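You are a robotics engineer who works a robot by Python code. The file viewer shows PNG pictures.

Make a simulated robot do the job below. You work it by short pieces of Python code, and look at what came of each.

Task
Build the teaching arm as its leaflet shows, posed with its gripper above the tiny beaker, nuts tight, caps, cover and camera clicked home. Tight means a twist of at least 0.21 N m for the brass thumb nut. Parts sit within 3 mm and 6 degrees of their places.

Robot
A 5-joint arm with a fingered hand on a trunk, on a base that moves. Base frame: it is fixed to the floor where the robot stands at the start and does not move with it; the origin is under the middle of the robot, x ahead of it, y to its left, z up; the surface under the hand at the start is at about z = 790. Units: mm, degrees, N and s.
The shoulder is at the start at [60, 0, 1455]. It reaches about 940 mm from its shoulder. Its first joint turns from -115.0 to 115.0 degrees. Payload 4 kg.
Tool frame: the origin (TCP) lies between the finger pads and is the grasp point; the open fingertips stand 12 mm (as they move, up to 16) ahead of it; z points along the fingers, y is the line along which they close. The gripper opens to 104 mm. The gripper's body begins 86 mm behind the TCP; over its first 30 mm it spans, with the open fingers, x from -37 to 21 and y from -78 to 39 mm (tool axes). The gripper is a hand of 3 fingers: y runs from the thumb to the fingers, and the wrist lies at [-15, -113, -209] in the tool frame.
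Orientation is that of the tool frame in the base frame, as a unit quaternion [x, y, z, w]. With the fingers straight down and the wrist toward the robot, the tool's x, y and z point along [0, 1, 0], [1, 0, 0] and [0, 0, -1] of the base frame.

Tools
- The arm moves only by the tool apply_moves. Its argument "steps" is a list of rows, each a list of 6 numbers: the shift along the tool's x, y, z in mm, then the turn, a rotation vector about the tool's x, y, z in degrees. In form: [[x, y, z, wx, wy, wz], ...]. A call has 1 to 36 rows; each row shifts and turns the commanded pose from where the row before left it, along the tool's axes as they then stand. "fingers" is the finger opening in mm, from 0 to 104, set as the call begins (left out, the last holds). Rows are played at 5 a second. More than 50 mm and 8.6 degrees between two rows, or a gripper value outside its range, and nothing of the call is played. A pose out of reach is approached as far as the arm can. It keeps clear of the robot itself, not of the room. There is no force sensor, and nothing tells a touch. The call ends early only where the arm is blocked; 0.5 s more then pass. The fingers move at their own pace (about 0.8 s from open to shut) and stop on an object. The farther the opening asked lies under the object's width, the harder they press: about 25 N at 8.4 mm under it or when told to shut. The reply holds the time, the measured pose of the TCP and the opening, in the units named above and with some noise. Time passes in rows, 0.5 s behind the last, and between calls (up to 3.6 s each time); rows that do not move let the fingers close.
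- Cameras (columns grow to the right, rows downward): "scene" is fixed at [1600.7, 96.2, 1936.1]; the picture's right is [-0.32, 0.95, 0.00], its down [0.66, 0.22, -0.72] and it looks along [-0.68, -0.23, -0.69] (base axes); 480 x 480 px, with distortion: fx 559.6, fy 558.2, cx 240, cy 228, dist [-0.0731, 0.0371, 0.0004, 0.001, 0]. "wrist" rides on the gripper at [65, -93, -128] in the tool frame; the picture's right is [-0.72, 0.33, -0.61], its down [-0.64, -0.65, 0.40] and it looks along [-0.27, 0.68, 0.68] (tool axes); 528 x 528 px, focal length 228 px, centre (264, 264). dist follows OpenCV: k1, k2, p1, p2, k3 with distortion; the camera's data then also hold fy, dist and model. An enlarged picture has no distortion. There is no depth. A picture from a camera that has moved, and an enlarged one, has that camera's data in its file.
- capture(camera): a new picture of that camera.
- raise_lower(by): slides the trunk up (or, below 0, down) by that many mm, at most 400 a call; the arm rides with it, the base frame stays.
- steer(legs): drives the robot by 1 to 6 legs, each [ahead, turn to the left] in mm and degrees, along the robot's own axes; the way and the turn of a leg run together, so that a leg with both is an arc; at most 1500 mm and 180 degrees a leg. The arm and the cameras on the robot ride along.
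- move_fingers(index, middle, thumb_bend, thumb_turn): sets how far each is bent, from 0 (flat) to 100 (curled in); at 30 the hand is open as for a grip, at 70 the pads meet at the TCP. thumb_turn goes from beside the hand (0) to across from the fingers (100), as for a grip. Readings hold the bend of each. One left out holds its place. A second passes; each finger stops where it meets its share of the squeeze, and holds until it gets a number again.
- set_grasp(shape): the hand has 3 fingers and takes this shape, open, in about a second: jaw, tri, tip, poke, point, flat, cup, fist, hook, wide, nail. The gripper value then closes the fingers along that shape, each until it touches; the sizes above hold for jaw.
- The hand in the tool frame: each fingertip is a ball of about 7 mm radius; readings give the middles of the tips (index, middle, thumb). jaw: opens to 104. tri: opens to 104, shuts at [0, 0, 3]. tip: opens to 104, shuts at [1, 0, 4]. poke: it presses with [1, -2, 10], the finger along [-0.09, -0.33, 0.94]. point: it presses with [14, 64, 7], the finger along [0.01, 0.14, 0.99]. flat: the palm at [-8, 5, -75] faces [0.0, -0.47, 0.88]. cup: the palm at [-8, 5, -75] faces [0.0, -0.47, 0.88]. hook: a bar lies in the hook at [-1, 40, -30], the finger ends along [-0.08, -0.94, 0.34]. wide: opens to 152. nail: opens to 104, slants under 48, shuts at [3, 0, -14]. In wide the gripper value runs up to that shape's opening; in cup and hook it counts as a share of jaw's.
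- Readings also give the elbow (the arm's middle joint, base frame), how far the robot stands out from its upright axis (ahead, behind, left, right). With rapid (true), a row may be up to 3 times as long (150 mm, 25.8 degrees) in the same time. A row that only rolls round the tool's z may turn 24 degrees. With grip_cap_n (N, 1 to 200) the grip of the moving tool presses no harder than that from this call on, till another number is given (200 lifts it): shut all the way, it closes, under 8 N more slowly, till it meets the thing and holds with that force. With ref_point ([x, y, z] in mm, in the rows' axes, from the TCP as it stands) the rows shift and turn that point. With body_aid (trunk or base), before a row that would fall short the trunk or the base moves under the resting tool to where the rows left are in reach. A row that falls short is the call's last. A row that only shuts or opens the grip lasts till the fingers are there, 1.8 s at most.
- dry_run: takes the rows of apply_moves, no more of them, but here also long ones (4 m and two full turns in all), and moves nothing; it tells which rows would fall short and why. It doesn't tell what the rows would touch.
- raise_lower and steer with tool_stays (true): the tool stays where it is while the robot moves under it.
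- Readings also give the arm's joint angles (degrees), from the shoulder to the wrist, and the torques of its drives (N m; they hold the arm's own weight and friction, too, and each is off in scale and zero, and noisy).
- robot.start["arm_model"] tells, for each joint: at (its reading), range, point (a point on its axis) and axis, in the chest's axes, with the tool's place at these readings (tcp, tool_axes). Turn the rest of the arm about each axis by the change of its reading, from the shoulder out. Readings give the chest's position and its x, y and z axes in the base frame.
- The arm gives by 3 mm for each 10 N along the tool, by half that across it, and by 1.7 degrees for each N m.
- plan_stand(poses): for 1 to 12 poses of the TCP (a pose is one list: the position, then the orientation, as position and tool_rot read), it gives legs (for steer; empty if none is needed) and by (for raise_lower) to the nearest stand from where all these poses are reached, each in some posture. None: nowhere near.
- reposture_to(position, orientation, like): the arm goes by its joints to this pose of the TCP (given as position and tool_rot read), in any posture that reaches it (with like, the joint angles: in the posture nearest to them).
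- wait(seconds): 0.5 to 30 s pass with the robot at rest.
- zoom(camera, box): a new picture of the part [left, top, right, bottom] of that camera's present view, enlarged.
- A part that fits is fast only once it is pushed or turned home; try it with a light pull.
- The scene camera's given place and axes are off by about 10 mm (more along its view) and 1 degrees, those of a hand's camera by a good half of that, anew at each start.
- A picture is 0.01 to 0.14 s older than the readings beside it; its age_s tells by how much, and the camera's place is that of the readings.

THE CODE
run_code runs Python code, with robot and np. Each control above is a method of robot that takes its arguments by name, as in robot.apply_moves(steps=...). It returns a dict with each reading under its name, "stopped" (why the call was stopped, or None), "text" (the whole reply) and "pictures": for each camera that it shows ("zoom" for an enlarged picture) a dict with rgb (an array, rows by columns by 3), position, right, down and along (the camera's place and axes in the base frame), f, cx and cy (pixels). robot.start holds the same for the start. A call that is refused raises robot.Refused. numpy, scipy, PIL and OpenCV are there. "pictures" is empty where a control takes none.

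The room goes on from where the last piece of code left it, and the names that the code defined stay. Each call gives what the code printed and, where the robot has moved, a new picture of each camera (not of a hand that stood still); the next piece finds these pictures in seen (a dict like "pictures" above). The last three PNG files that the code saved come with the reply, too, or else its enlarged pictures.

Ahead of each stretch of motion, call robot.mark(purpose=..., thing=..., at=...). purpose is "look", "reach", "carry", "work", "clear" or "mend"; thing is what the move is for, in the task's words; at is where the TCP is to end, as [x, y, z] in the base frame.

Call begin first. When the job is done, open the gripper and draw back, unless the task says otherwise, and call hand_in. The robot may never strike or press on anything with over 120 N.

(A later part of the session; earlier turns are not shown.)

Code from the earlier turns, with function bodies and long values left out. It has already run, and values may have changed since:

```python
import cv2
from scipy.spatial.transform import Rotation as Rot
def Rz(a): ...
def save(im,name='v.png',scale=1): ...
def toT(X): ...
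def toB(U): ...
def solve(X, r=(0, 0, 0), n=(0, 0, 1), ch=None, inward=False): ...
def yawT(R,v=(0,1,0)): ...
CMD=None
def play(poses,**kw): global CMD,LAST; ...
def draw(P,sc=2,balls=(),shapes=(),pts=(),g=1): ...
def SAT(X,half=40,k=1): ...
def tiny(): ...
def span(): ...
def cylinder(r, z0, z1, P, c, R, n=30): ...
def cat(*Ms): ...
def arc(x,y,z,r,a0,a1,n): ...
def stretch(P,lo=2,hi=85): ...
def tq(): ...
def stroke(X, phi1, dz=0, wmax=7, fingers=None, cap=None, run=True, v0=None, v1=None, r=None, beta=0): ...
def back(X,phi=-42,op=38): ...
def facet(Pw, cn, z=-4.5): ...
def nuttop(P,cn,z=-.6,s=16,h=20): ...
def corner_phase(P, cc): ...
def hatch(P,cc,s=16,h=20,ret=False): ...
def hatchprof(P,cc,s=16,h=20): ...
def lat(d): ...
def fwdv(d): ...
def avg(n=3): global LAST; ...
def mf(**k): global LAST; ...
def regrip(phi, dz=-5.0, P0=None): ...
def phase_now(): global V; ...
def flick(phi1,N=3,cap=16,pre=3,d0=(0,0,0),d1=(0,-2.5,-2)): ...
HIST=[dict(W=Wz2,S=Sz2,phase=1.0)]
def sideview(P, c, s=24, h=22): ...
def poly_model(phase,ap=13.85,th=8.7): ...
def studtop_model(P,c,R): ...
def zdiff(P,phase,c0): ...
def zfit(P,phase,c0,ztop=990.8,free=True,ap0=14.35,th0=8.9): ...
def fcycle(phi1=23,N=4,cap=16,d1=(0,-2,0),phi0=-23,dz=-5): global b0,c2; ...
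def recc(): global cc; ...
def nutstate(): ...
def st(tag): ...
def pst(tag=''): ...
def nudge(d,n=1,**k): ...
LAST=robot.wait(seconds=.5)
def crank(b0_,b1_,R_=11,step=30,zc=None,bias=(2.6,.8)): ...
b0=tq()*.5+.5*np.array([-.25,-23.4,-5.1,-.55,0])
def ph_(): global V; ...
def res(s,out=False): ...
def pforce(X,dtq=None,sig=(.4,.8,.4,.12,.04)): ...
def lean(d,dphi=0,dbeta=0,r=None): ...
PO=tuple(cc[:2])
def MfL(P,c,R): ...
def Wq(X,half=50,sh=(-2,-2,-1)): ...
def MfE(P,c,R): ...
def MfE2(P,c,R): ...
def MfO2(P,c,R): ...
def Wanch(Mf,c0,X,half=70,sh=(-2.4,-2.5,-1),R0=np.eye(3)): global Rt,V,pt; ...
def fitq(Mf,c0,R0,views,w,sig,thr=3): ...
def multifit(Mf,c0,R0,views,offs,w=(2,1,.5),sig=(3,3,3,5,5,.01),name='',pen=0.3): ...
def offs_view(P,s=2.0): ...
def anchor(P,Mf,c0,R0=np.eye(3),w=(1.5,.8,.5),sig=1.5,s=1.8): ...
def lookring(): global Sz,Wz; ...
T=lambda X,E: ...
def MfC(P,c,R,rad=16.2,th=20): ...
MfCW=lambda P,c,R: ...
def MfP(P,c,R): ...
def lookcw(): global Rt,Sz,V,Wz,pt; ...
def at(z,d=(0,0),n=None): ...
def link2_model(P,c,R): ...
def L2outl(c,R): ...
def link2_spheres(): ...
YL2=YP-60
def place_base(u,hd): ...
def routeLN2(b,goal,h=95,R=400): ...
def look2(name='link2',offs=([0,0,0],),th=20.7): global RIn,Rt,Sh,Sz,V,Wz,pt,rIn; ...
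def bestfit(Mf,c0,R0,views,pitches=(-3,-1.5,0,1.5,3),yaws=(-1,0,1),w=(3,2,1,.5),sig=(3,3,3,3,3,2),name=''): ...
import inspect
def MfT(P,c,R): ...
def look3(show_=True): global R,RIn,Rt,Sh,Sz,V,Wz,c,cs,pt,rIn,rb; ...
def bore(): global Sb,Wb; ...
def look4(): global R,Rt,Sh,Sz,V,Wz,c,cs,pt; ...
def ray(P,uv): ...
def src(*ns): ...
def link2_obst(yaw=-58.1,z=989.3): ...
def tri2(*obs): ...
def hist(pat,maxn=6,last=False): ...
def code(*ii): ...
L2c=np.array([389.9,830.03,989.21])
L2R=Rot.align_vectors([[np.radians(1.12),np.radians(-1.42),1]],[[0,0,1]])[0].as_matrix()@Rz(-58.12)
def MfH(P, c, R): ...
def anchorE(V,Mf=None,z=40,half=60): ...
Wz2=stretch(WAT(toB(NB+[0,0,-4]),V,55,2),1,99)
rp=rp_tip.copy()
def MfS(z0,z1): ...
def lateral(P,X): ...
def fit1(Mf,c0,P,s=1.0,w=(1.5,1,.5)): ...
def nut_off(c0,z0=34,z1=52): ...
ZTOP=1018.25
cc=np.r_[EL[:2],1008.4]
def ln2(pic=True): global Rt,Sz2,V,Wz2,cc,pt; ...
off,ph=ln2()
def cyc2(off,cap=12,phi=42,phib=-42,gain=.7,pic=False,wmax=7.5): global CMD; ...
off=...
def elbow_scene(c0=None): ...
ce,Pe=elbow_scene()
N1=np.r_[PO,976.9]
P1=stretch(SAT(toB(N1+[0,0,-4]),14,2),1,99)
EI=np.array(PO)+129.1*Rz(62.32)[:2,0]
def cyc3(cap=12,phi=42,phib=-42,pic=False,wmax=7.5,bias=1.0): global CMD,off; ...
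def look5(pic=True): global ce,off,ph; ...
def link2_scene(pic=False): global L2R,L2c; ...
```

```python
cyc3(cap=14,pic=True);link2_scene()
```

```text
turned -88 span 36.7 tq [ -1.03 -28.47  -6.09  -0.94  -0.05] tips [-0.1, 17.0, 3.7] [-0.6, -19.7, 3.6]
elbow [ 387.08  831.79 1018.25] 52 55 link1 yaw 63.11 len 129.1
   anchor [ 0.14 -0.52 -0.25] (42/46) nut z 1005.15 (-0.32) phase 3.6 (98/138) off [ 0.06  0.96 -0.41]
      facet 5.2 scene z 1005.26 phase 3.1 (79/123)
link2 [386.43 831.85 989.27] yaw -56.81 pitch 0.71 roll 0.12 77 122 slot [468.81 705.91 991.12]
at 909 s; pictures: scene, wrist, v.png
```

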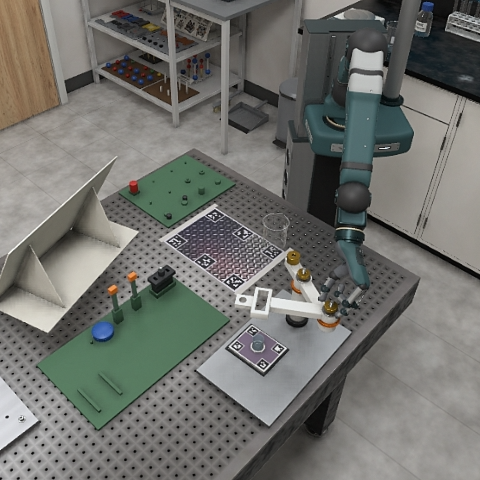

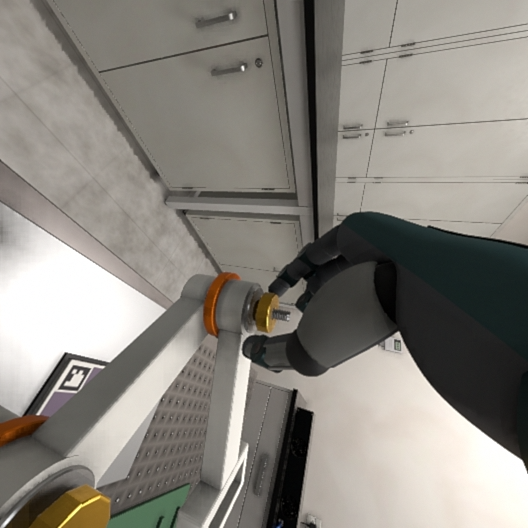

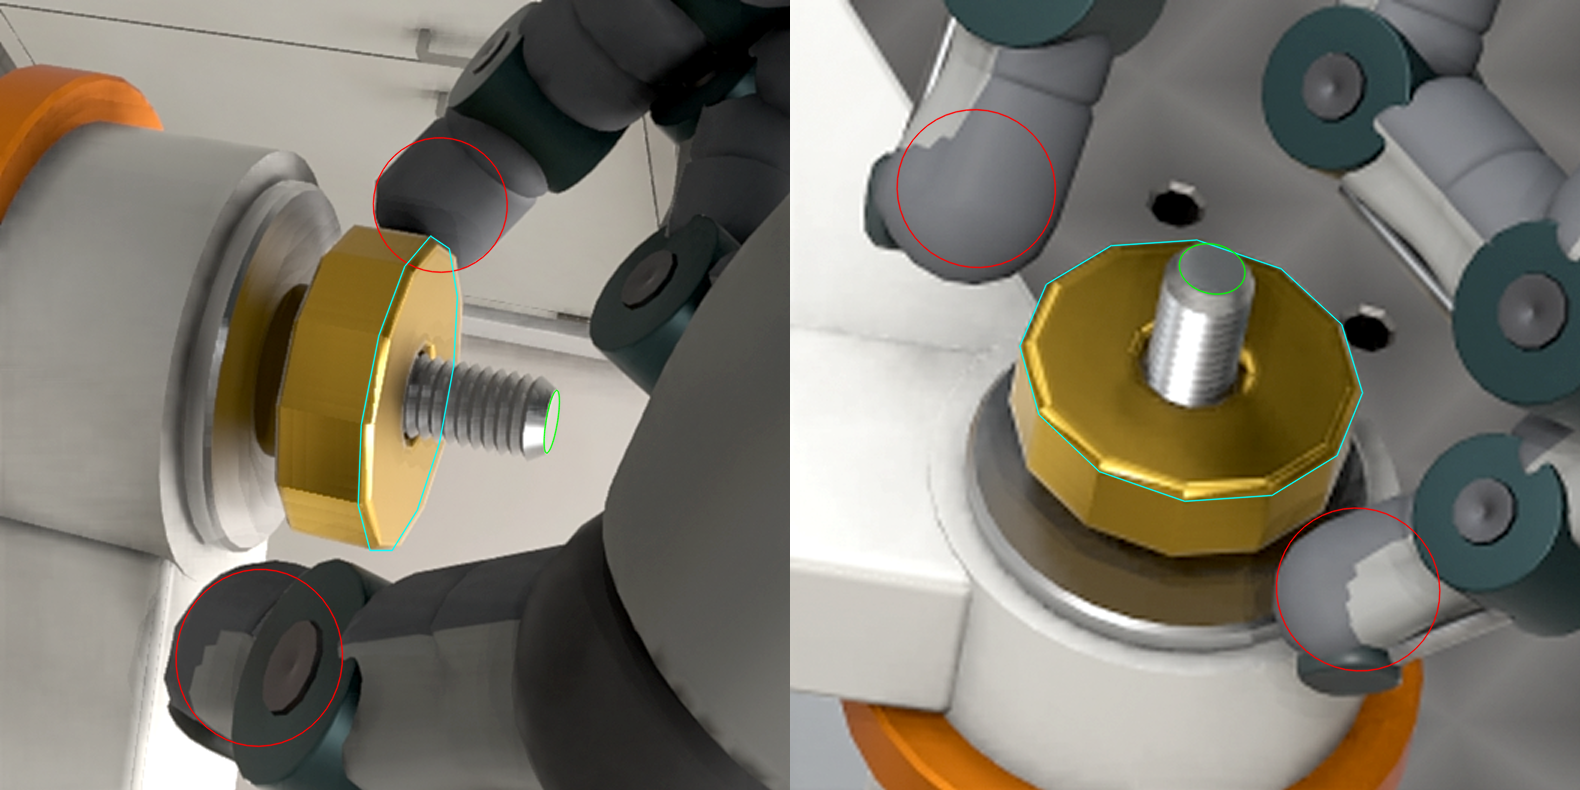

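```python
cyc3(cap=14,pic=True,phib=-23);link2_scene()
```

```text
turned -88 span 34.0 tq [ -0.07 -26.67  -5.4   -0.75   0.04] tips [-0.3, 16.4, 3.1] [-1.5, -17.6, 2.4]
elbow [ 387.34  831.74 1018.25] 53 55 link1 yaw 63.00 len 129.2
   anchor [-0.06 -0.75 -0.37] (60/60) nut z 1004.82 (-0.33) phase 7.4 (89/110) off [-0.24 -0.05 -1.23]
      facet 6.0 scene z 1005.05 phase 7.6 (85/117)
link2 [386.42 831.9  989.18] yaw -57.62 pitch 0.77 roll 0.07 77 128 slot [467.02 704.82 991.21]
at 918 s; pictures: scene, wrist, v.png
```

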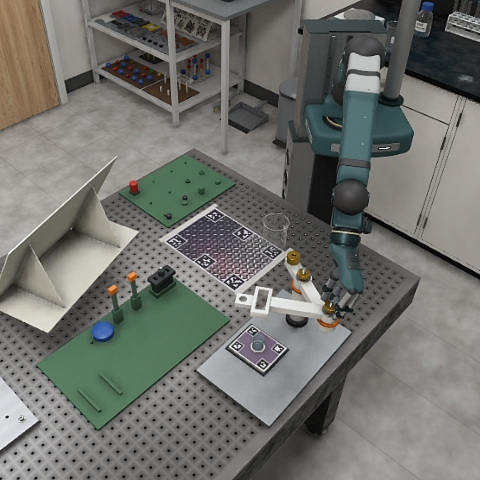

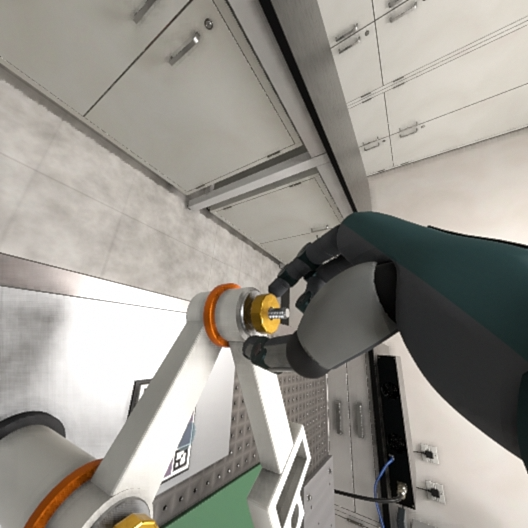

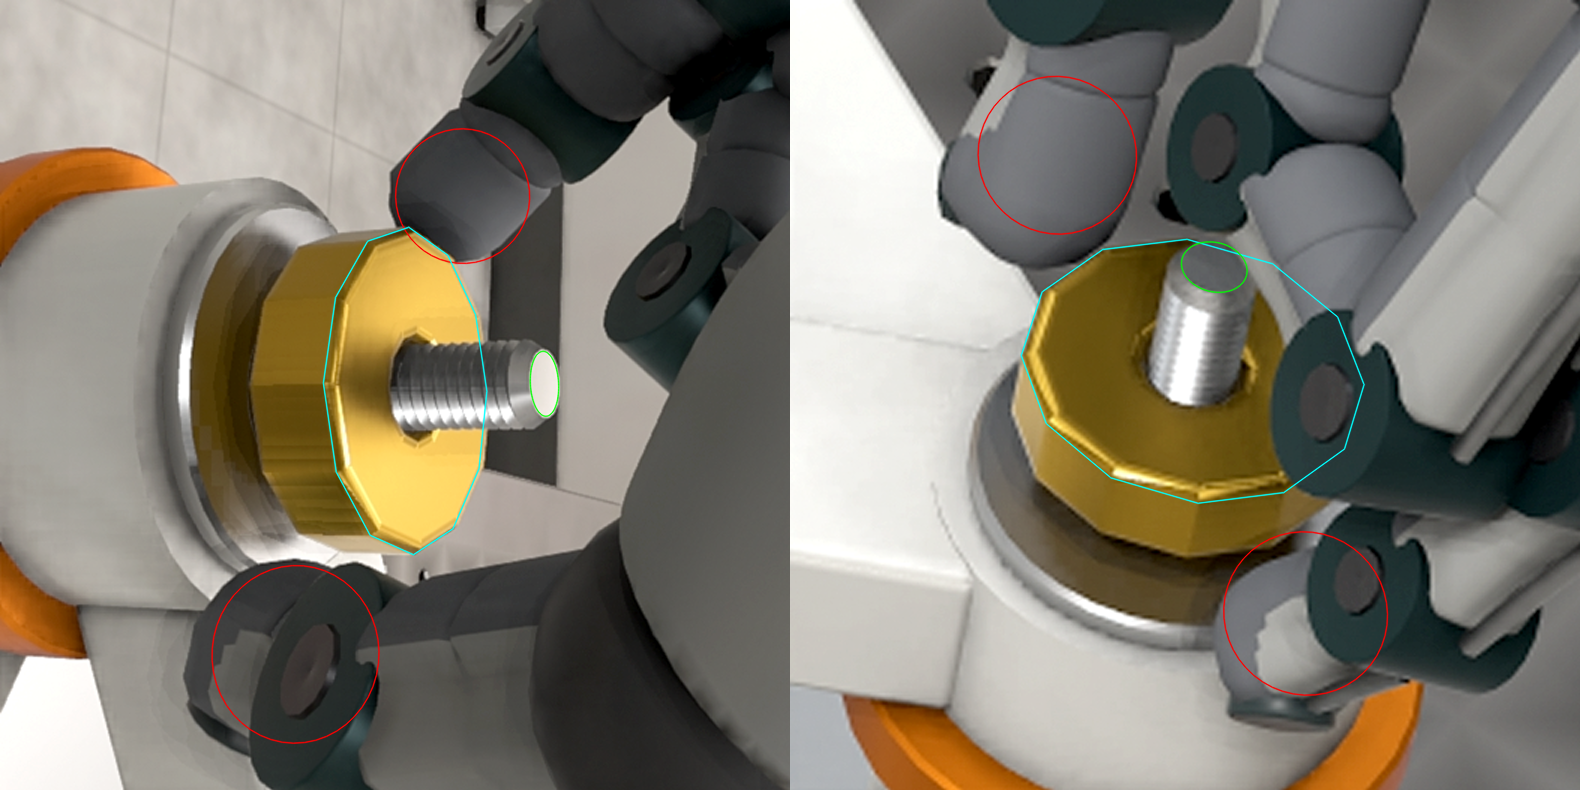

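```python
hist(r'fcycle\(',8,last=True)
def fl2(phi1=23,N=4,cap=16,d1=(0,-2,0),phi0=-23,gain=.8,adj_=(0,0,0)):
    global b0
    b0=tq().copy();d=gain*np.clip(off,-2.5,2.5)+np.array(adj_,float);X0=toT(CMD[0]+CMD[1]@rp)+d
    flick(phi1,N,cap,pre=3,d0=d,d1=d1);st('flick')
    ps=stroke(X0,phi0,wmax=8.2,run=False,v0=22,v1=22);play([CMD]+ps,fingers=38)
    look5(True);link2_scene()
tiny()
```

```text
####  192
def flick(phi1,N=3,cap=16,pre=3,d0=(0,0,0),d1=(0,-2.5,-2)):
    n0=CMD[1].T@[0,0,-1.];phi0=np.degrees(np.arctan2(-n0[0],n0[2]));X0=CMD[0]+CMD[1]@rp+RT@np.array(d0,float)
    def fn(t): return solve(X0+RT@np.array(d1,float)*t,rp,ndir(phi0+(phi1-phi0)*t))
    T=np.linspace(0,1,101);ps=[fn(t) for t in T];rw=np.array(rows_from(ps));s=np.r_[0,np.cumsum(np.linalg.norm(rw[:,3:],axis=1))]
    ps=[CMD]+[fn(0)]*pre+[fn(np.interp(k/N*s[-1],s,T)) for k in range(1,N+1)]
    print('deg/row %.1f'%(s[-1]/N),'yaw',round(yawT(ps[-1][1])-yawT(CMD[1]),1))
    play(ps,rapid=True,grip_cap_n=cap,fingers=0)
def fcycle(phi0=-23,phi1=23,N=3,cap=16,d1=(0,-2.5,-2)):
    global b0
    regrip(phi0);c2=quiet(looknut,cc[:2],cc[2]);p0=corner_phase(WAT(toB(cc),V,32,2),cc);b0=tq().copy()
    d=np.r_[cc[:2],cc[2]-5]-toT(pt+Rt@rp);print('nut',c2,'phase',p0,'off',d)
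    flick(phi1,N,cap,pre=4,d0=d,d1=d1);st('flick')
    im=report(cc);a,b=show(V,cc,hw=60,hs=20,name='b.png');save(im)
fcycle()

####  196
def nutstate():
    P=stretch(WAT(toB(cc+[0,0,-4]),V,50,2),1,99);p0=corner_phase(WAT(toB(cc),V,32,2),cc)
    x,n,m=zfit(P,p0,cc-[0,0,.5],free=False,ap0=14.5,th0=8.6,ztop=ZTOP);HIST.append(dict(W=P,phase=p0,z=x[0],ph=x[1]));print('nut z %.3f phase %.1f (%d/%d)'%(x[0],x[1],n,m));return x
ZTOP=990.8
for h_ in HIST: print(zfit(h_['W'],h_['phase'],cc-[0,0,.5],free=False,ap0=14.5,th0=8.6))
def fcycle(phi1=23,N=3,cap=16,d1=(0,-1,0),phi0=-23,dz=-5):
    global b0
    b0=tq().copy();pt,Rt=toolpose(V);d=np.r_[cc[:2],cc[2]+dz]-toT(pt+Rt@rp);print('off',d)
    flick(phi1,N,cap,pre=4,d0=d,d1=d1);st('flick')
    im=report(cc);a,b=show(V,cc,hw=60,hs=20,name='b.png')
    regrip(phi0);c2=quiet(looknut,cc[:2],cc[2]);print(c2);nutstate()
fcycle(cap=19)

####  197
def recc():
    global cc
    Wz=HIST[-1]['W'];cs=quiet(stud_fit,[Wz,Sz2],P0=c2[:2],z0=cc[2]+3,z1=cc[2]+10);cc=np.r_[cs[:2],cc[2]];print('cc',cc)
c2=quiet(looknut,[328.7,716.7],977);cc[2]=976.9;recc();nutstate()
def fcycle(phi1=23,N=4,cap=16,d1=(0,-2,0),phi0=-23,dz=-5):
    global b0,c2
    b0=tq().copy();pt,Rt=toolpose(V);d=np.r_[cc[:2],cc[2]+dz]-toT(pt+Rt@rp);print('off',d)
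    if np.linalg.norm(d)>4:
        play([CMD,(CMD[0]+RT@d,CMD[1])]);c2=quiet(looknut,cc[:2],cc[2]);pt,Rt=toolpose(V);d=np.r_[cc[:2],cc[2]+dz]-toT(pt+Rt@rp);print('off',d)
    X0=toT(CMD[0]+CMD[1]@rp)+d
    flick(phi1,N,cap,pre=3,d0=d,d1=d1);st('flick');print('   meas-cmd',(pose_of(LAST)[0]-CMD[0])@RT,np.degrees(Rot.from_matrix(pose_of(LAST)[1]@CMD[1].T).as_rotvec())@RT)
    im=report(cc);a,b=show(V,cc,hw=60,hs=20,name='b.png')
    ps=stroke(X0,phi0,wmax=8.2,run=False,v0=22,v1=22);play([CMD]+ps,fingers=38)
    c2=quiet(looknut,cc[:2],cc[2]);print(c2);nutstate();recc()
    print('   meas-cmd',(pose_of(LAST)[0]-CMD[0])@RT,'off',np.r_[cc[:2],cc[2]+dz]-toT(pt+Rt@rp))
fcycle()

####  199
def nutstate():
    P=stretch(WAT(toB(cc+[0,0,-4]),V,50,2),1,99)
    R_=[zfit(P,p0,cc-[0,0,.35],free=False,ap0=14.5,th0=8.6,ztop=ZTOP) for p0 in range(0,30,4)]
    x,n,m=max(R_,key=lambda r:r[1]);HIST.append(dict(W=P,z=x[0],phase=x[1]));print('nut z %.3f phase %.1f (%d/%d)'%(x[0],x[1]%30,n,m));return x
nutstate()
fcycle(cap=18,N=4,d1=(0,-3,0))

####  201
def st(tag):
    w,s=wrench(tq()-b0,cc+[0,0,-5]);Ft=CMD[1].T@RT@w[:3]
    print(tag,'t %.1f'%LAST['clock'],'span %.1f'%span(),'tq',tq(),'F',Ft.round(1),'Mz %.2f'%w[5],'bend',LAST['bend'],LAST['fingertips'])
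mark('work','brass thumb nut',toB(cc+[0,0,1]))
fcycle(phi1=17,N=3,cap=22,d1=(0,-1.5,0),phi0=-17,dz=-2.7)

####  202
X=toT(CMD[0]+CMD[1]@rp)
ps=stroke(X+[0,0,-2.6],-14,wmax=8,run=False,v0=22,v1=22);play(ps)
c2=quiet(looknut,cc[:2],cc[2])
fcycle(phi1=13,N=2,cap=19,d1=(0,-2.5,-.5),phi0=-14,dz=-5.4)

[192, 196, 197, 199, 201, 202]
at 918 s; pictures: none.png
```

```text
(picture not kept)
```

```python
off=np.array([-1.0,-0.3,-0.7]);fl2(N=4,cap=16,d1=(0.3,-2,0),gain=1)
```

```text
deg/row 18.6 yaw -58.4
flick t 920.4 span 36.4 tq [  0.45 -28.7   -4.98  -0.19   0.1 ] F [-2.1 -1.1 -0.5] Mz -0.20 bend [61.0, 99.0, 61.0, 100.0] [[0.6, 17.8, 3.9], [-8.5, -5.2, -55.6], [-2.2, -18.6, 2.6]]
elbow [ 387.41  831.63 1018.25] 51 54 link1 yaw 62.95 len 129.1
   anchor [-0.28  0.06 -0.53] (60/60) nut z 1005.03 (+0.22) phase 27.0 (70/140) off [-0.32 -0.29  0.71]
      facet 2.5 scene z 1004.90 phase 3.7 (90/132)
link2 [386.63 831.85 989.21] yaw -57.95 pitch 0.99 roll 0.19 75 130 slot [466.49 704.31 991.81]
at 924 s; pictures: scene, wrist, v.png
```

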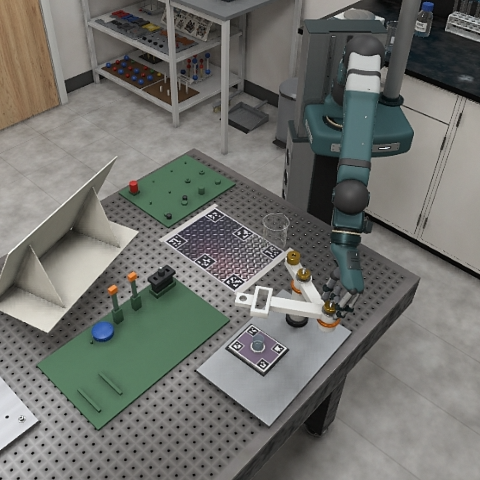

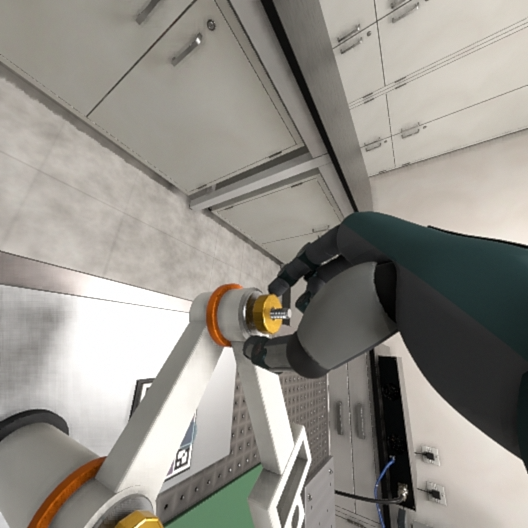

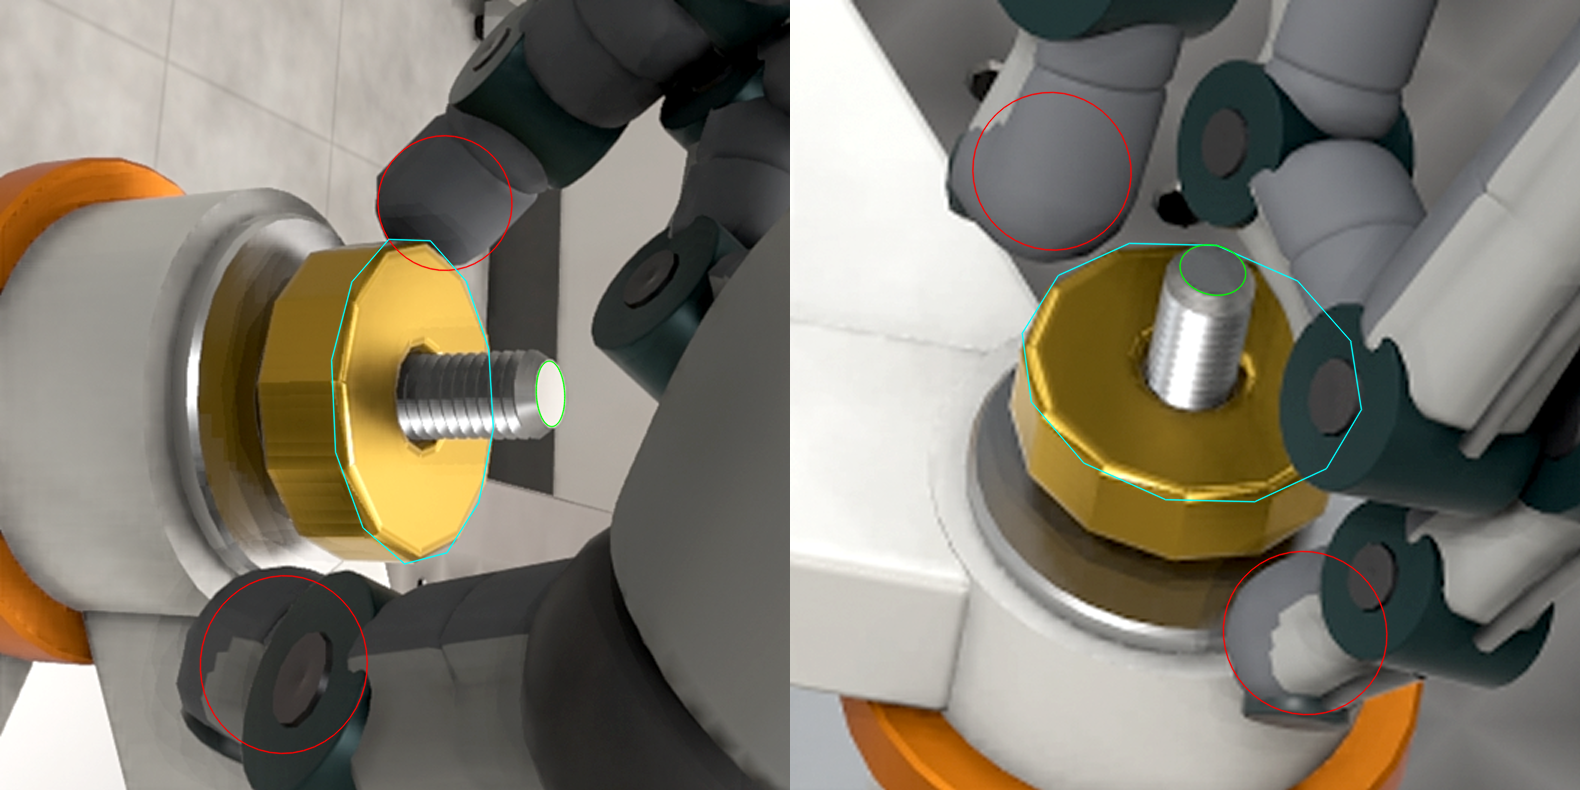

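```python
s_=inspect.getsource(ln2).replace("for p0 in range(0,30,5) for dz in (-.7,0)]","for p0 in facet(P,cc)+np.array([-2,0,2.]) for dz in (-.5,-.2,0)]");exec(s_,globals())
cc[2]=1004.75;off=np.array([-.4,-.4,.4])
fl2(N=4,cap=16,d1=(0.3,-2,0),gain=1)
```

```text
deg/row 18.6 yaw -58.4
flick t 926.4 span 29.4 tq [  1.65 -26.21  -3.51   0.54  -0.09] F [-4.6 -2.9  0.4] Mz -0.19 bend [62.0, 100.0, 63.0, 100.0] [[1.1, 15.8, 4.7], [-8.0, -2.8, -58.5], [-4.5, -13.6, 2.1]]
elbow [ 388.1   831.3  1018.25] 48 53 link1 yaw 62.61 len 129.1
   anchor [-0.14 -0.38 -0.42] (59/59) nut z 1004.75 (-0.00) phase 2.0 (111/141) off [ 2.79  0.54 -0.34]
      facet 1.8 scene z 1004.87 phase 2.1 (78/123)
link2 [388.9 832.5 989. ] yaw -59.10 pitch 1.06 roll 3.45 96 145 slot [466.16 703.38 991.78]
at 930 s; pictures: scene, wrist, v.png
```

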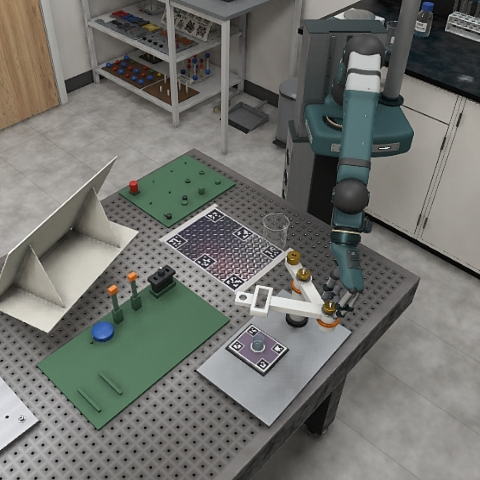

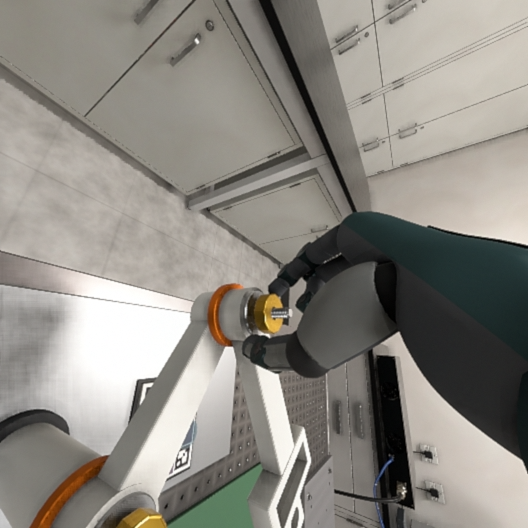

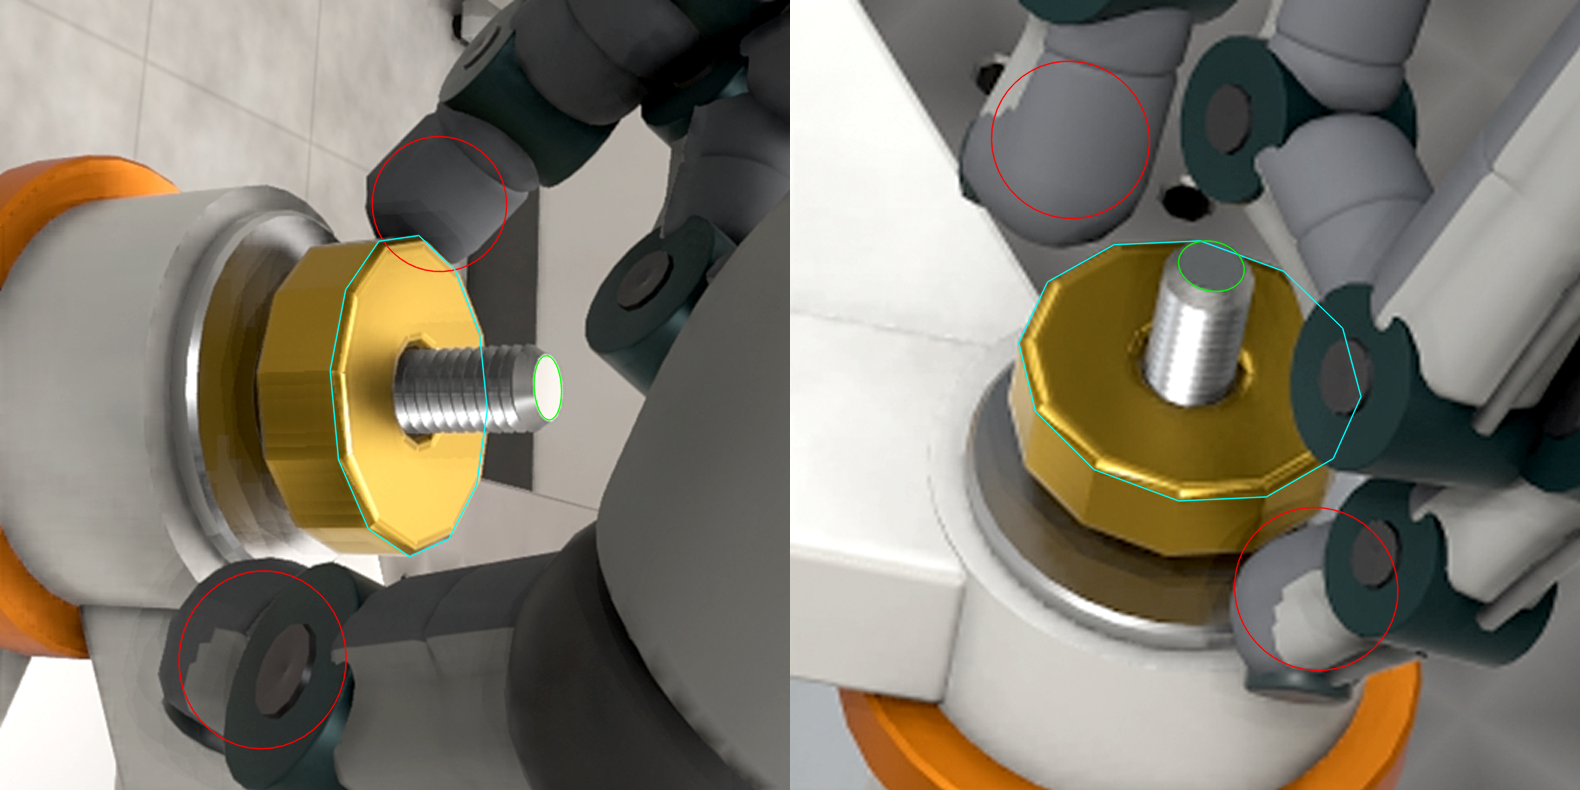

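```python
print([(round(float(h['z']),2) if 'z' in h else None,round(float(h['phase'])%30,1)) for h in HIST])
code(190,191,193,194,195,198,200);tiny()
```

```text
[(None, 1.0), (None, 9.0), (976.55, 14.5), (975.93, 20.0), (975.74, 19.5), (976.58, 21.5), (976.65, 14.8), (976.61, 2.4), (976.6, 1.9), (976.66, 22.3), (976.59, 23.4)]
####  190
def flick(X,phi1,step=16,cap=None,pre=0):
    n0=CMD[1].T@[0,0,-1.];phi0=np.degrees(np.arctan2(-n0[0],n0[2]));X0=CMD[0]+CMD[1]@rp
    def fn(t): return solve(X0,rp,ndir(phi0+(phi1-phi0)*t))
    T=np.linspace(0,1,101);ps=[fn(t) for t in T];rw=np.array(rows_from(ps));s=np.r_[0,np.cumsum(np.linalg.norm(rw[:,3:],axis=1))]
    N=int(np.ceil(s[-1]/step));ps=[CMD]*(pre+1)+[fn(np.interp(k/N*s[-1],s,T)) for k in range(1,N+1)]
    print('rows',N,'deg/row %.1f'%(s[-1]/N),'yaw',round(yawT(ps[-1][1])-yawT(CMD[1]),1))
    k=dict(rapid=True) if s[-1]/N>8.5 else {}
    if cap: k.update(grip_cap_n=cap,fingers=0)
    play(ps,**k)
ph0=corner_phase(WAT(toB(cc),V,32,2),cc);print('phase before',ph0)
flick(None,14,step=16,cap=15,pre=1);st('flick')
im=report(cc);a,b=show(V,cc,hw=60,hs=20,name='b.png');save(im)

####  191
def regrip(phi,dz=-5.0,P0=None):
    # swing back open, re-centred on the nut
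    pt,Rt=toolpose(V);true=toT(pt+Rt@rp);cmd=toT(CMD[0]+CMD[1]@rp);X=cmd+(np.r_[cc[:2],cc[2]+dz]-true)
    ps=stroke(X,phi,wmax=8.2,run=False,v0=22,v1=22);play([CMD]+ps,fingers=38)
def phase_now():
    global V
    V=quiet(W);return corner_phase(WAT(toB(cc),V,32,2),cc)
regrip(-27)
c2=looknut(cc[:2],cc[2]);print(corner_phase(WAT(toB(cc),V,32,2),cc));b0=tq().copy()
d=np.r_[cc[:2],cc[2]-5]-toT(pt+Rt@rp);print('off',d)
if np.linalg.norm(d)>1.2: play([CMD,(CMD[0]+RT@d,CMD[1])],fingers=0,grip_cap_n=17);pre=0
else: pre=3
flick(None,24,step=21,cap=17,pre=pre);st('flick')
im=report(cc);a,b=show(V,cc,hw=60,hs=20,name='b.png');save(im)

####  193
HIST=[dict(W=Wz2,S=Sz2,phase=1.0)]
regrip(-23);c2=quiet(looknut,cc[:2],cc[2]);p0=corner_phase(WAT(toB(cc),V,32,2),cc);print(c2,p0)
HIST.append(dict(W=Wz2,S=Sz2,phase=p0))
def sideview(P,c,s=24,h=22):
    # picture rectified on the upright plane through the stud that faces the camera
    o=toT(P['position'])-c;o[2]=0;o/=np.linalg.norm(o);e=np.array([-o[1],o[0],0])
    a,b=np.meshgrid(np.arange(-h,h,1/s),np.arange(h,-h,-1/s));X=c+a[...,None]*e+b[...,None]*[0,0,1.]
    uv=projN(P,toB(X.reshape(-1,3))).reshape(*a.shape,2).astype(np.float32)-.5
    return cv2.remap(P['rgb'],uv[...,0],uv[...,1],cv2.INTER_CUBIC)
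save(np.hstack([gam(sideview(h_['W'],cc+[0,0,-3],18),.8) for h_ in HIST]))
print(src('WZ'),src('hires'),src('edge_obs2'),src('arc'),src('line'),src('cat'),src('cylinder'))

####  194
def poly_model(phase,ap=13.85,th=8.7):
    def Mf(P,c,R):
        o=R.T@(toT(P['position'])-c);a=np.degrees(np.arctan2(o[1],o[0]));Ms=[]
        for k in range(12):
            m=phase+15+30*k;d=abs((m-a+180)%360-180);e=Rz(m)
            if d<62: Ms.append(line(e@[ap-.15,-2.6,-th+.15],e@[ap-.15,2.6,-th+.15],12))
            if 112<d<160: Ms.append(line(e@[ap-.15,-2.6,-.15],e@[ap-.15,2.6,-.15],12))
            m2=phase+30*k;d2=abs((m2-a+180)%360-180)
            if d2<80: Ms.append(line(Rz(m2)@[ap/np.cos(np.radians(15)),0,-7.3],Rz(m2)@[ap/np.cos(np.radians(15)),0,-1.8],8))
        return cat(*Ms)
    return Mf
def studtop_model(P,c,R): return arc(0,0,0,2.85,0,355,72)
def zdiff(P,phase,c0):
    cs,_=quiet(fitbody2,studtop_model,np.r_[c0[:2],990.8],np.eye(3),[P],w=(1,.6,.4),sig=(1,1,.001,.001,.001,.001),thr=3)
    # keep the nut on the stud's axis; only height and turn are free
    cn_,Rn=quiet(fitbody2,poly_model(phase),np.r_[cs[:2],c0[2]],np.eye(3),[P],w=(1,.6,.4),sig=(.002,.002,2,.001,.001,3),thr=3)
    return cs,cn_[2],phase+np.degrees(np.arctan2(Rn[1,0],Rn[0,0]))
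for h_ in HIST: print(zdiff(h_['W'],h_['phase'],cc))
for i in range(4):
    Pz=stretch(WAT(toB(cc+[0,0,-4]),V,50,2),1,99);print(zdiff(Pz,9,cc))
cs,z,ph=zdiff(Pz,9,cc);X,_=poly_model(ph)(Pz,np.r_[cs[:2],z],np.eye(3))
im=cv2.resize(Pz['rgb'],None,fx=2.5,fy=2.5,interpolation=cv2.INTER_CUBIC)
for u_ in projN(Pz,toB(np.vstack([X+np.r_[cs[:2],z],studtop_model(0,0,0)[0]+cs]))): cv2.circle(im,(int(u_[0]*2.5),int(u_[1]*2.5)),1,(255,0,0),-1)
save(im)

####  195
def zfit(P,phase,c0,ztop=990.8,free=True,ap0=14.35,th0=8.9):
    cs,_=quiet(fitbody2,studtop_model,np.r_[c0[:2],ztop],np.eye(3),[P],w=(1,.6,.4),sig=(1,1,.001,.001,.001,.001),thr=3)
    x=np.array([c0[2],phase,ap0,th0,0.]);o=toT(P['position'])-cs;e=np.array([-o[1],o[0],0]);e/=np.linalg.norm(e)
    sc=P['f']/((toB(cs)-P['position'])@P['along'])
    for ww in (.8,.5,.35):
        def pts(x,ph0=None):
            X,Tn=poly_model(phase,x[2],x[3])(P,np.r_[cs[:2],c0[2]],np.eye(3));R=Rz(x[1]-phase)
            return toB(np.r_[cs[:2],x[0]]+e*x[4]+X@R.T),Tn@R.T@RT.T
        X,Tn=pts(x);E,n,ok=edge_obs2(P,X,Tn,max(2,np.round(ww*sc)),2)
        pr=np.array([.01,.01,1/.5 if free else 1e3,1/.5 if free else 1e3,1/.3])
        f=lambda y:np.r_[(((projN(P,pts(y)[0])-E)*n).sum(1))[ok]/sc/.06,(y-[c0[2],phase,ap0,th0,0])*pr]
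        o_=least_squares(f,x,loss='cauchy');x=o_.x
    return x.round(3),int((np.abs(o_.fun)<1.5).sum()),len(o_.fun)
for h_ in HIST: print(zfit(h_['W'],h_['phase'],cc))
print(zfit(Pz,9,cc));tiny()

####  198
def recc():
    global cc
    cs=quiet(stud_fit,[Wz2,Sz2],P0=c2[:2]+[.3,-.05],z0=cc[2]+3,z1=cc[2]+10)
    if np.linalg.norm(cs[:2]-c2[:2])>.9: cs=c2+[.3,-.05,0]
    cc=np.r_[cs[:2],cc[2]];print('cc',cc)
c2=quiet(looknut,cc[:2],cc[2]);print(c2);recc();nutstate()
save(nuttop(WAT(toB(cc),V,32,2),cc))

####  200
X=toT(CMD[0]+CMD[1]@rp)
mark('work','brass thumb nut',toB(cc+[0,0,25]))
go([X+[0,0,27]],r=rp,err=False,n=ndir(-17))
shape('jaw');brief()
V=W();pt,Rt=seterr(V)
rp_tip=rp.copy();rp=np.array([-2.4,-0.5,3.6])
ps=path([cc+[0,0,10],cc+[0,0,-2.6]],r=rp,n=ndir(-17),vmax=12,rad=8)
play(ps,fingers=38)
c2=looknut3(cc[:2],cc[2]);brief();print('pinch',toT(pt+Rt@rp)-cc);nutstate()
at 930 s; pictures: none.png
```

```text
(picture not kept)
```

```python
off=np.array([1.9,0.5,-0.5])
fl2(phi1=17,N=3,cap=18,d1=(0,-2,-.5),gain=1,phi0=-17)
```

```text
deg/row 21.9 yaw -52.0
flick t 931.4 span 29.8 tq [  0.38 -26.46  -4.54   0.01  -0.08] F [-2.2 -1.4  0.5] Mz 0.00 bend [65.0, 97.0, 62.0, 100.0] [[1.8, 14.5, 3.0], [-9.4, -3.6, -53.5], [-1.4, -15.3, 1.7]]
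elbow [ 388.82  830.72 1018.25] 33 40 link1 yaw 62.21 len 128.9
   anchor [ 0.42 -1.85  0.47] (60/60) nut z 1005.03 (+0.28) phase 26.5 (73/125) off [-0.24 -1.4   0.23]
      facet 27.6 scene z 1005.11 phase 26.7 (76/94)
link2 [387.83 830.83 989.2 ] yaw -59.25 pitch 0.88 roll 0.24 71 136 slot [464.77 701.5  991.5 ]
at 934 s; pictures: scene, wrist, v.png
```

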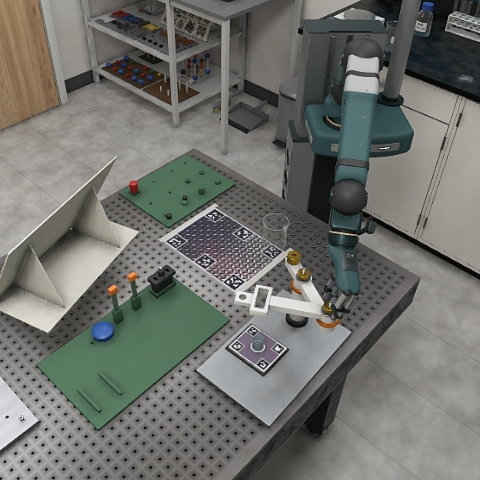

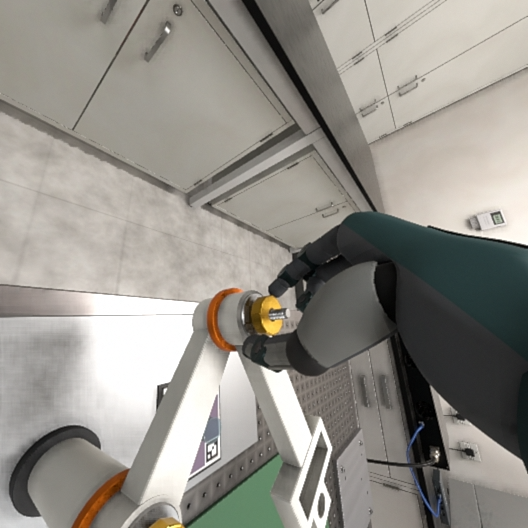

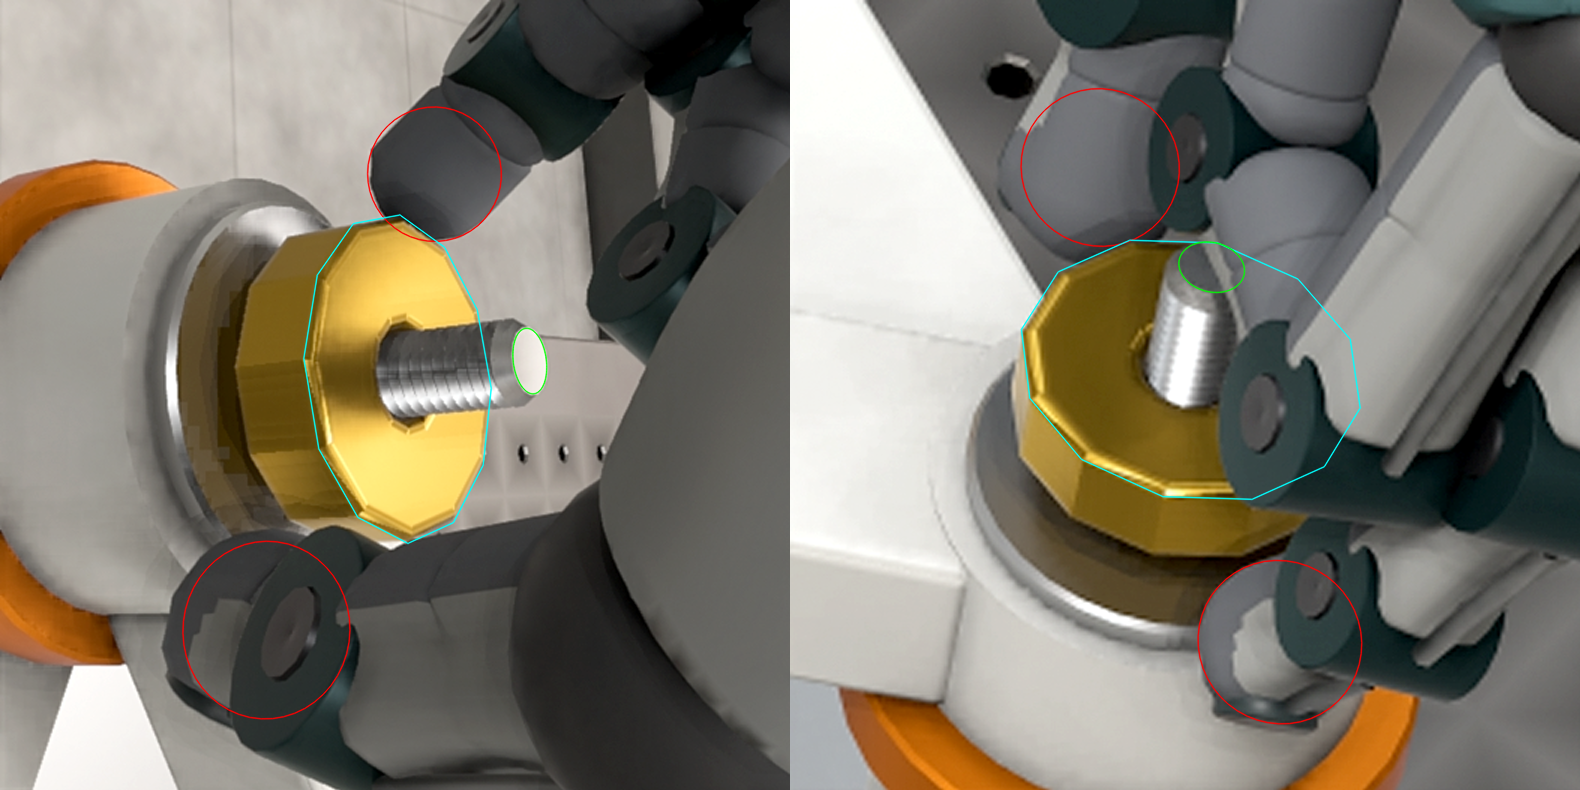

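```python
import os,glob
print(os.getcwd());fs=sorted(glob.glob('*_zoom.png'),key=os.path.getmtime);print(len(fs),fs[-5:],os.listdir('.')[:10])
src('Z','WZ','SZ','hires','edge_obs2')
tiny()
```

```text
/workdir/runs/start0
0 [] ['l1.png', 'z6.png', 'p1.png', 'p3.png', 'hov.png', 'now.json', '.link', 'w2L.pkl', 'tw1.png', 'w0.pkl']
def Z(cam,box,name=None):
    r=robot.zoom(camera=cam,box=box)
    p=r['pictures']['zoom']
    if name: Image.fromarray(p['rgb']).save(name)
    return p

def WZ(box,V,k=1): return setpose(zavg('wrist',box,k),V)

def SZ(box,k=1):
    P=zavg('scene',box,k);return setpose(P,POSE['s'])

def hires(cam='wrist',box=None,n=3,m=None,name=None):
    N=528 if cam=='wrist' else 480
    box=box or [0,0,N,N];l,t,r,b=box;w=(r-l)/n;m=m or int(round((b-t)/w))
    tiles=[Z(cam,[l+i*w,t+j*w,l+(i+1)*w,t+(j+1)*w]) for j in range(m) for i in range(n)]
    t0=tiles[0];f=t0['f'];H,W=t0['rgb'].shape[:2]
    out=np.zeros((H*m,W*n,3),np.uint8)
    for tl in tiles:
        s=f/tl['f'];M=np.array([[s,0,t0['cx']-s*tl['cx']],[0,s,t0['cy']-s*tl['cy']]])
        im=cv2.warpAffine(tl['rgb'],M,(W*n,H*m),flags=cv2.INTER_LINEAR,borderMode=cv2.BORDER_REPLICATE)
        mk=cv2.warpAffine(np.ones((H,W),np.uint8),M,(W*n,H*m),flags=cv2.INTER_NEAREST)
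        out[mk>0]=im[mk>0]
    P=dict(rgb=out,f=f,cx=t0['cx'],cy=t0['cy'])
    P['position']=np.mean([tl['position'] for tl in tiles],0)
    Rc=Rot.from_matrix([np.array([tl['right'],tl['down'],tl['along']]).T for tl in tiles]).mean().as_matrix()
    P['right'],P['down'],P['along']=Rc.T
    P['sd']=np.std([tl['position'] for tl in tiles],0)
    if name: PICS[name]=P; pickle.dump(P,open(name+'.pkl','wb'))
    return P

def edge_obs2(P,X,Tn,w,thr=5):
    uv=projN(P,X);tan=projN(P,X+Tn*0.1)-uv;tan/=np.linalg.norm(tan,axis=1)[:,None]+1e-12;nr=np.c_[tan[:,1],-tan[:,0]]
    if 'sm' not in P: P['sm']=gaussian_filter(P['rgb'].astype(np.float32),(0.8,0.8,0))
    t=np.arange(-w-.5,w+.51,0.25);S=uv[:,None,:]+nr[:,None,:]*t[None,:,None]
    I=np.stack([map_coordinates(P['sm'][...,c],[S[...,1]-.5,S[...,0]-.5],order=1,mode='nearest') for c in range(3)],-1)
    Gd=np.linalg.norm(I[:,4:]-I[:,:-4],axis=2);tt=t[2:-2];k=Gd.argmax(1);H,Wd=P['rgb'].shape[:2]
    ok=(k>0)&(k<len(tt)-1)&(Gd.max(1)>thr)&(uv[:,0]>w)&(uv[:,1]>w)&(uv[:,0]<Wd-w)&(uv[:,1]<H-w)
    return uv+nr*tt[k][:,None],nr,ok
at 934 s; pictures: none.png
```

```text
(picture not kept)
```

```python
cc[2]=1004.75;off=np.array([-0.5,-1.0,-0.2])
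fl2(phi1=8,N=2,cap=19,d1=(0,-1.5,-.5),gain=1,phi0=-21)
```

```text
deg/row 21.1 yaw -34.0
flick t 935.6 span 26.4 tq [ -3.16 -28.62  -5.8   -0.25   0.18] F [ 3.2 -2.7 -0.5] Mz -0.11 bend [65.0, 97.0, 62.0, 100.0] [[-0.1, 14.0, 3.4], [-8.3, -4.7, -53.2], [-4.9, -12.4, 1.3]]
elbow [ 388.14  831.15 1018.25] 41 45 link1 yaw 62.56 len 129.0
   anchor [ 0.18 -1.01  0.08] (58/59) nut z 1004.61 (-0.14) phase 25.4 (107/148) off [ 1.03 -0.15 -0.18]
      facet 28.0 scene z 1004.84 phase 25.5 (79/100)
link2 [386.96 831.05 989.56] yaw -58.87 pitch 0.44 roll 1.62 83 141 slot [464.76 702.23 990.71]
at 938 s; pictures: scene, wrist, v.png
```

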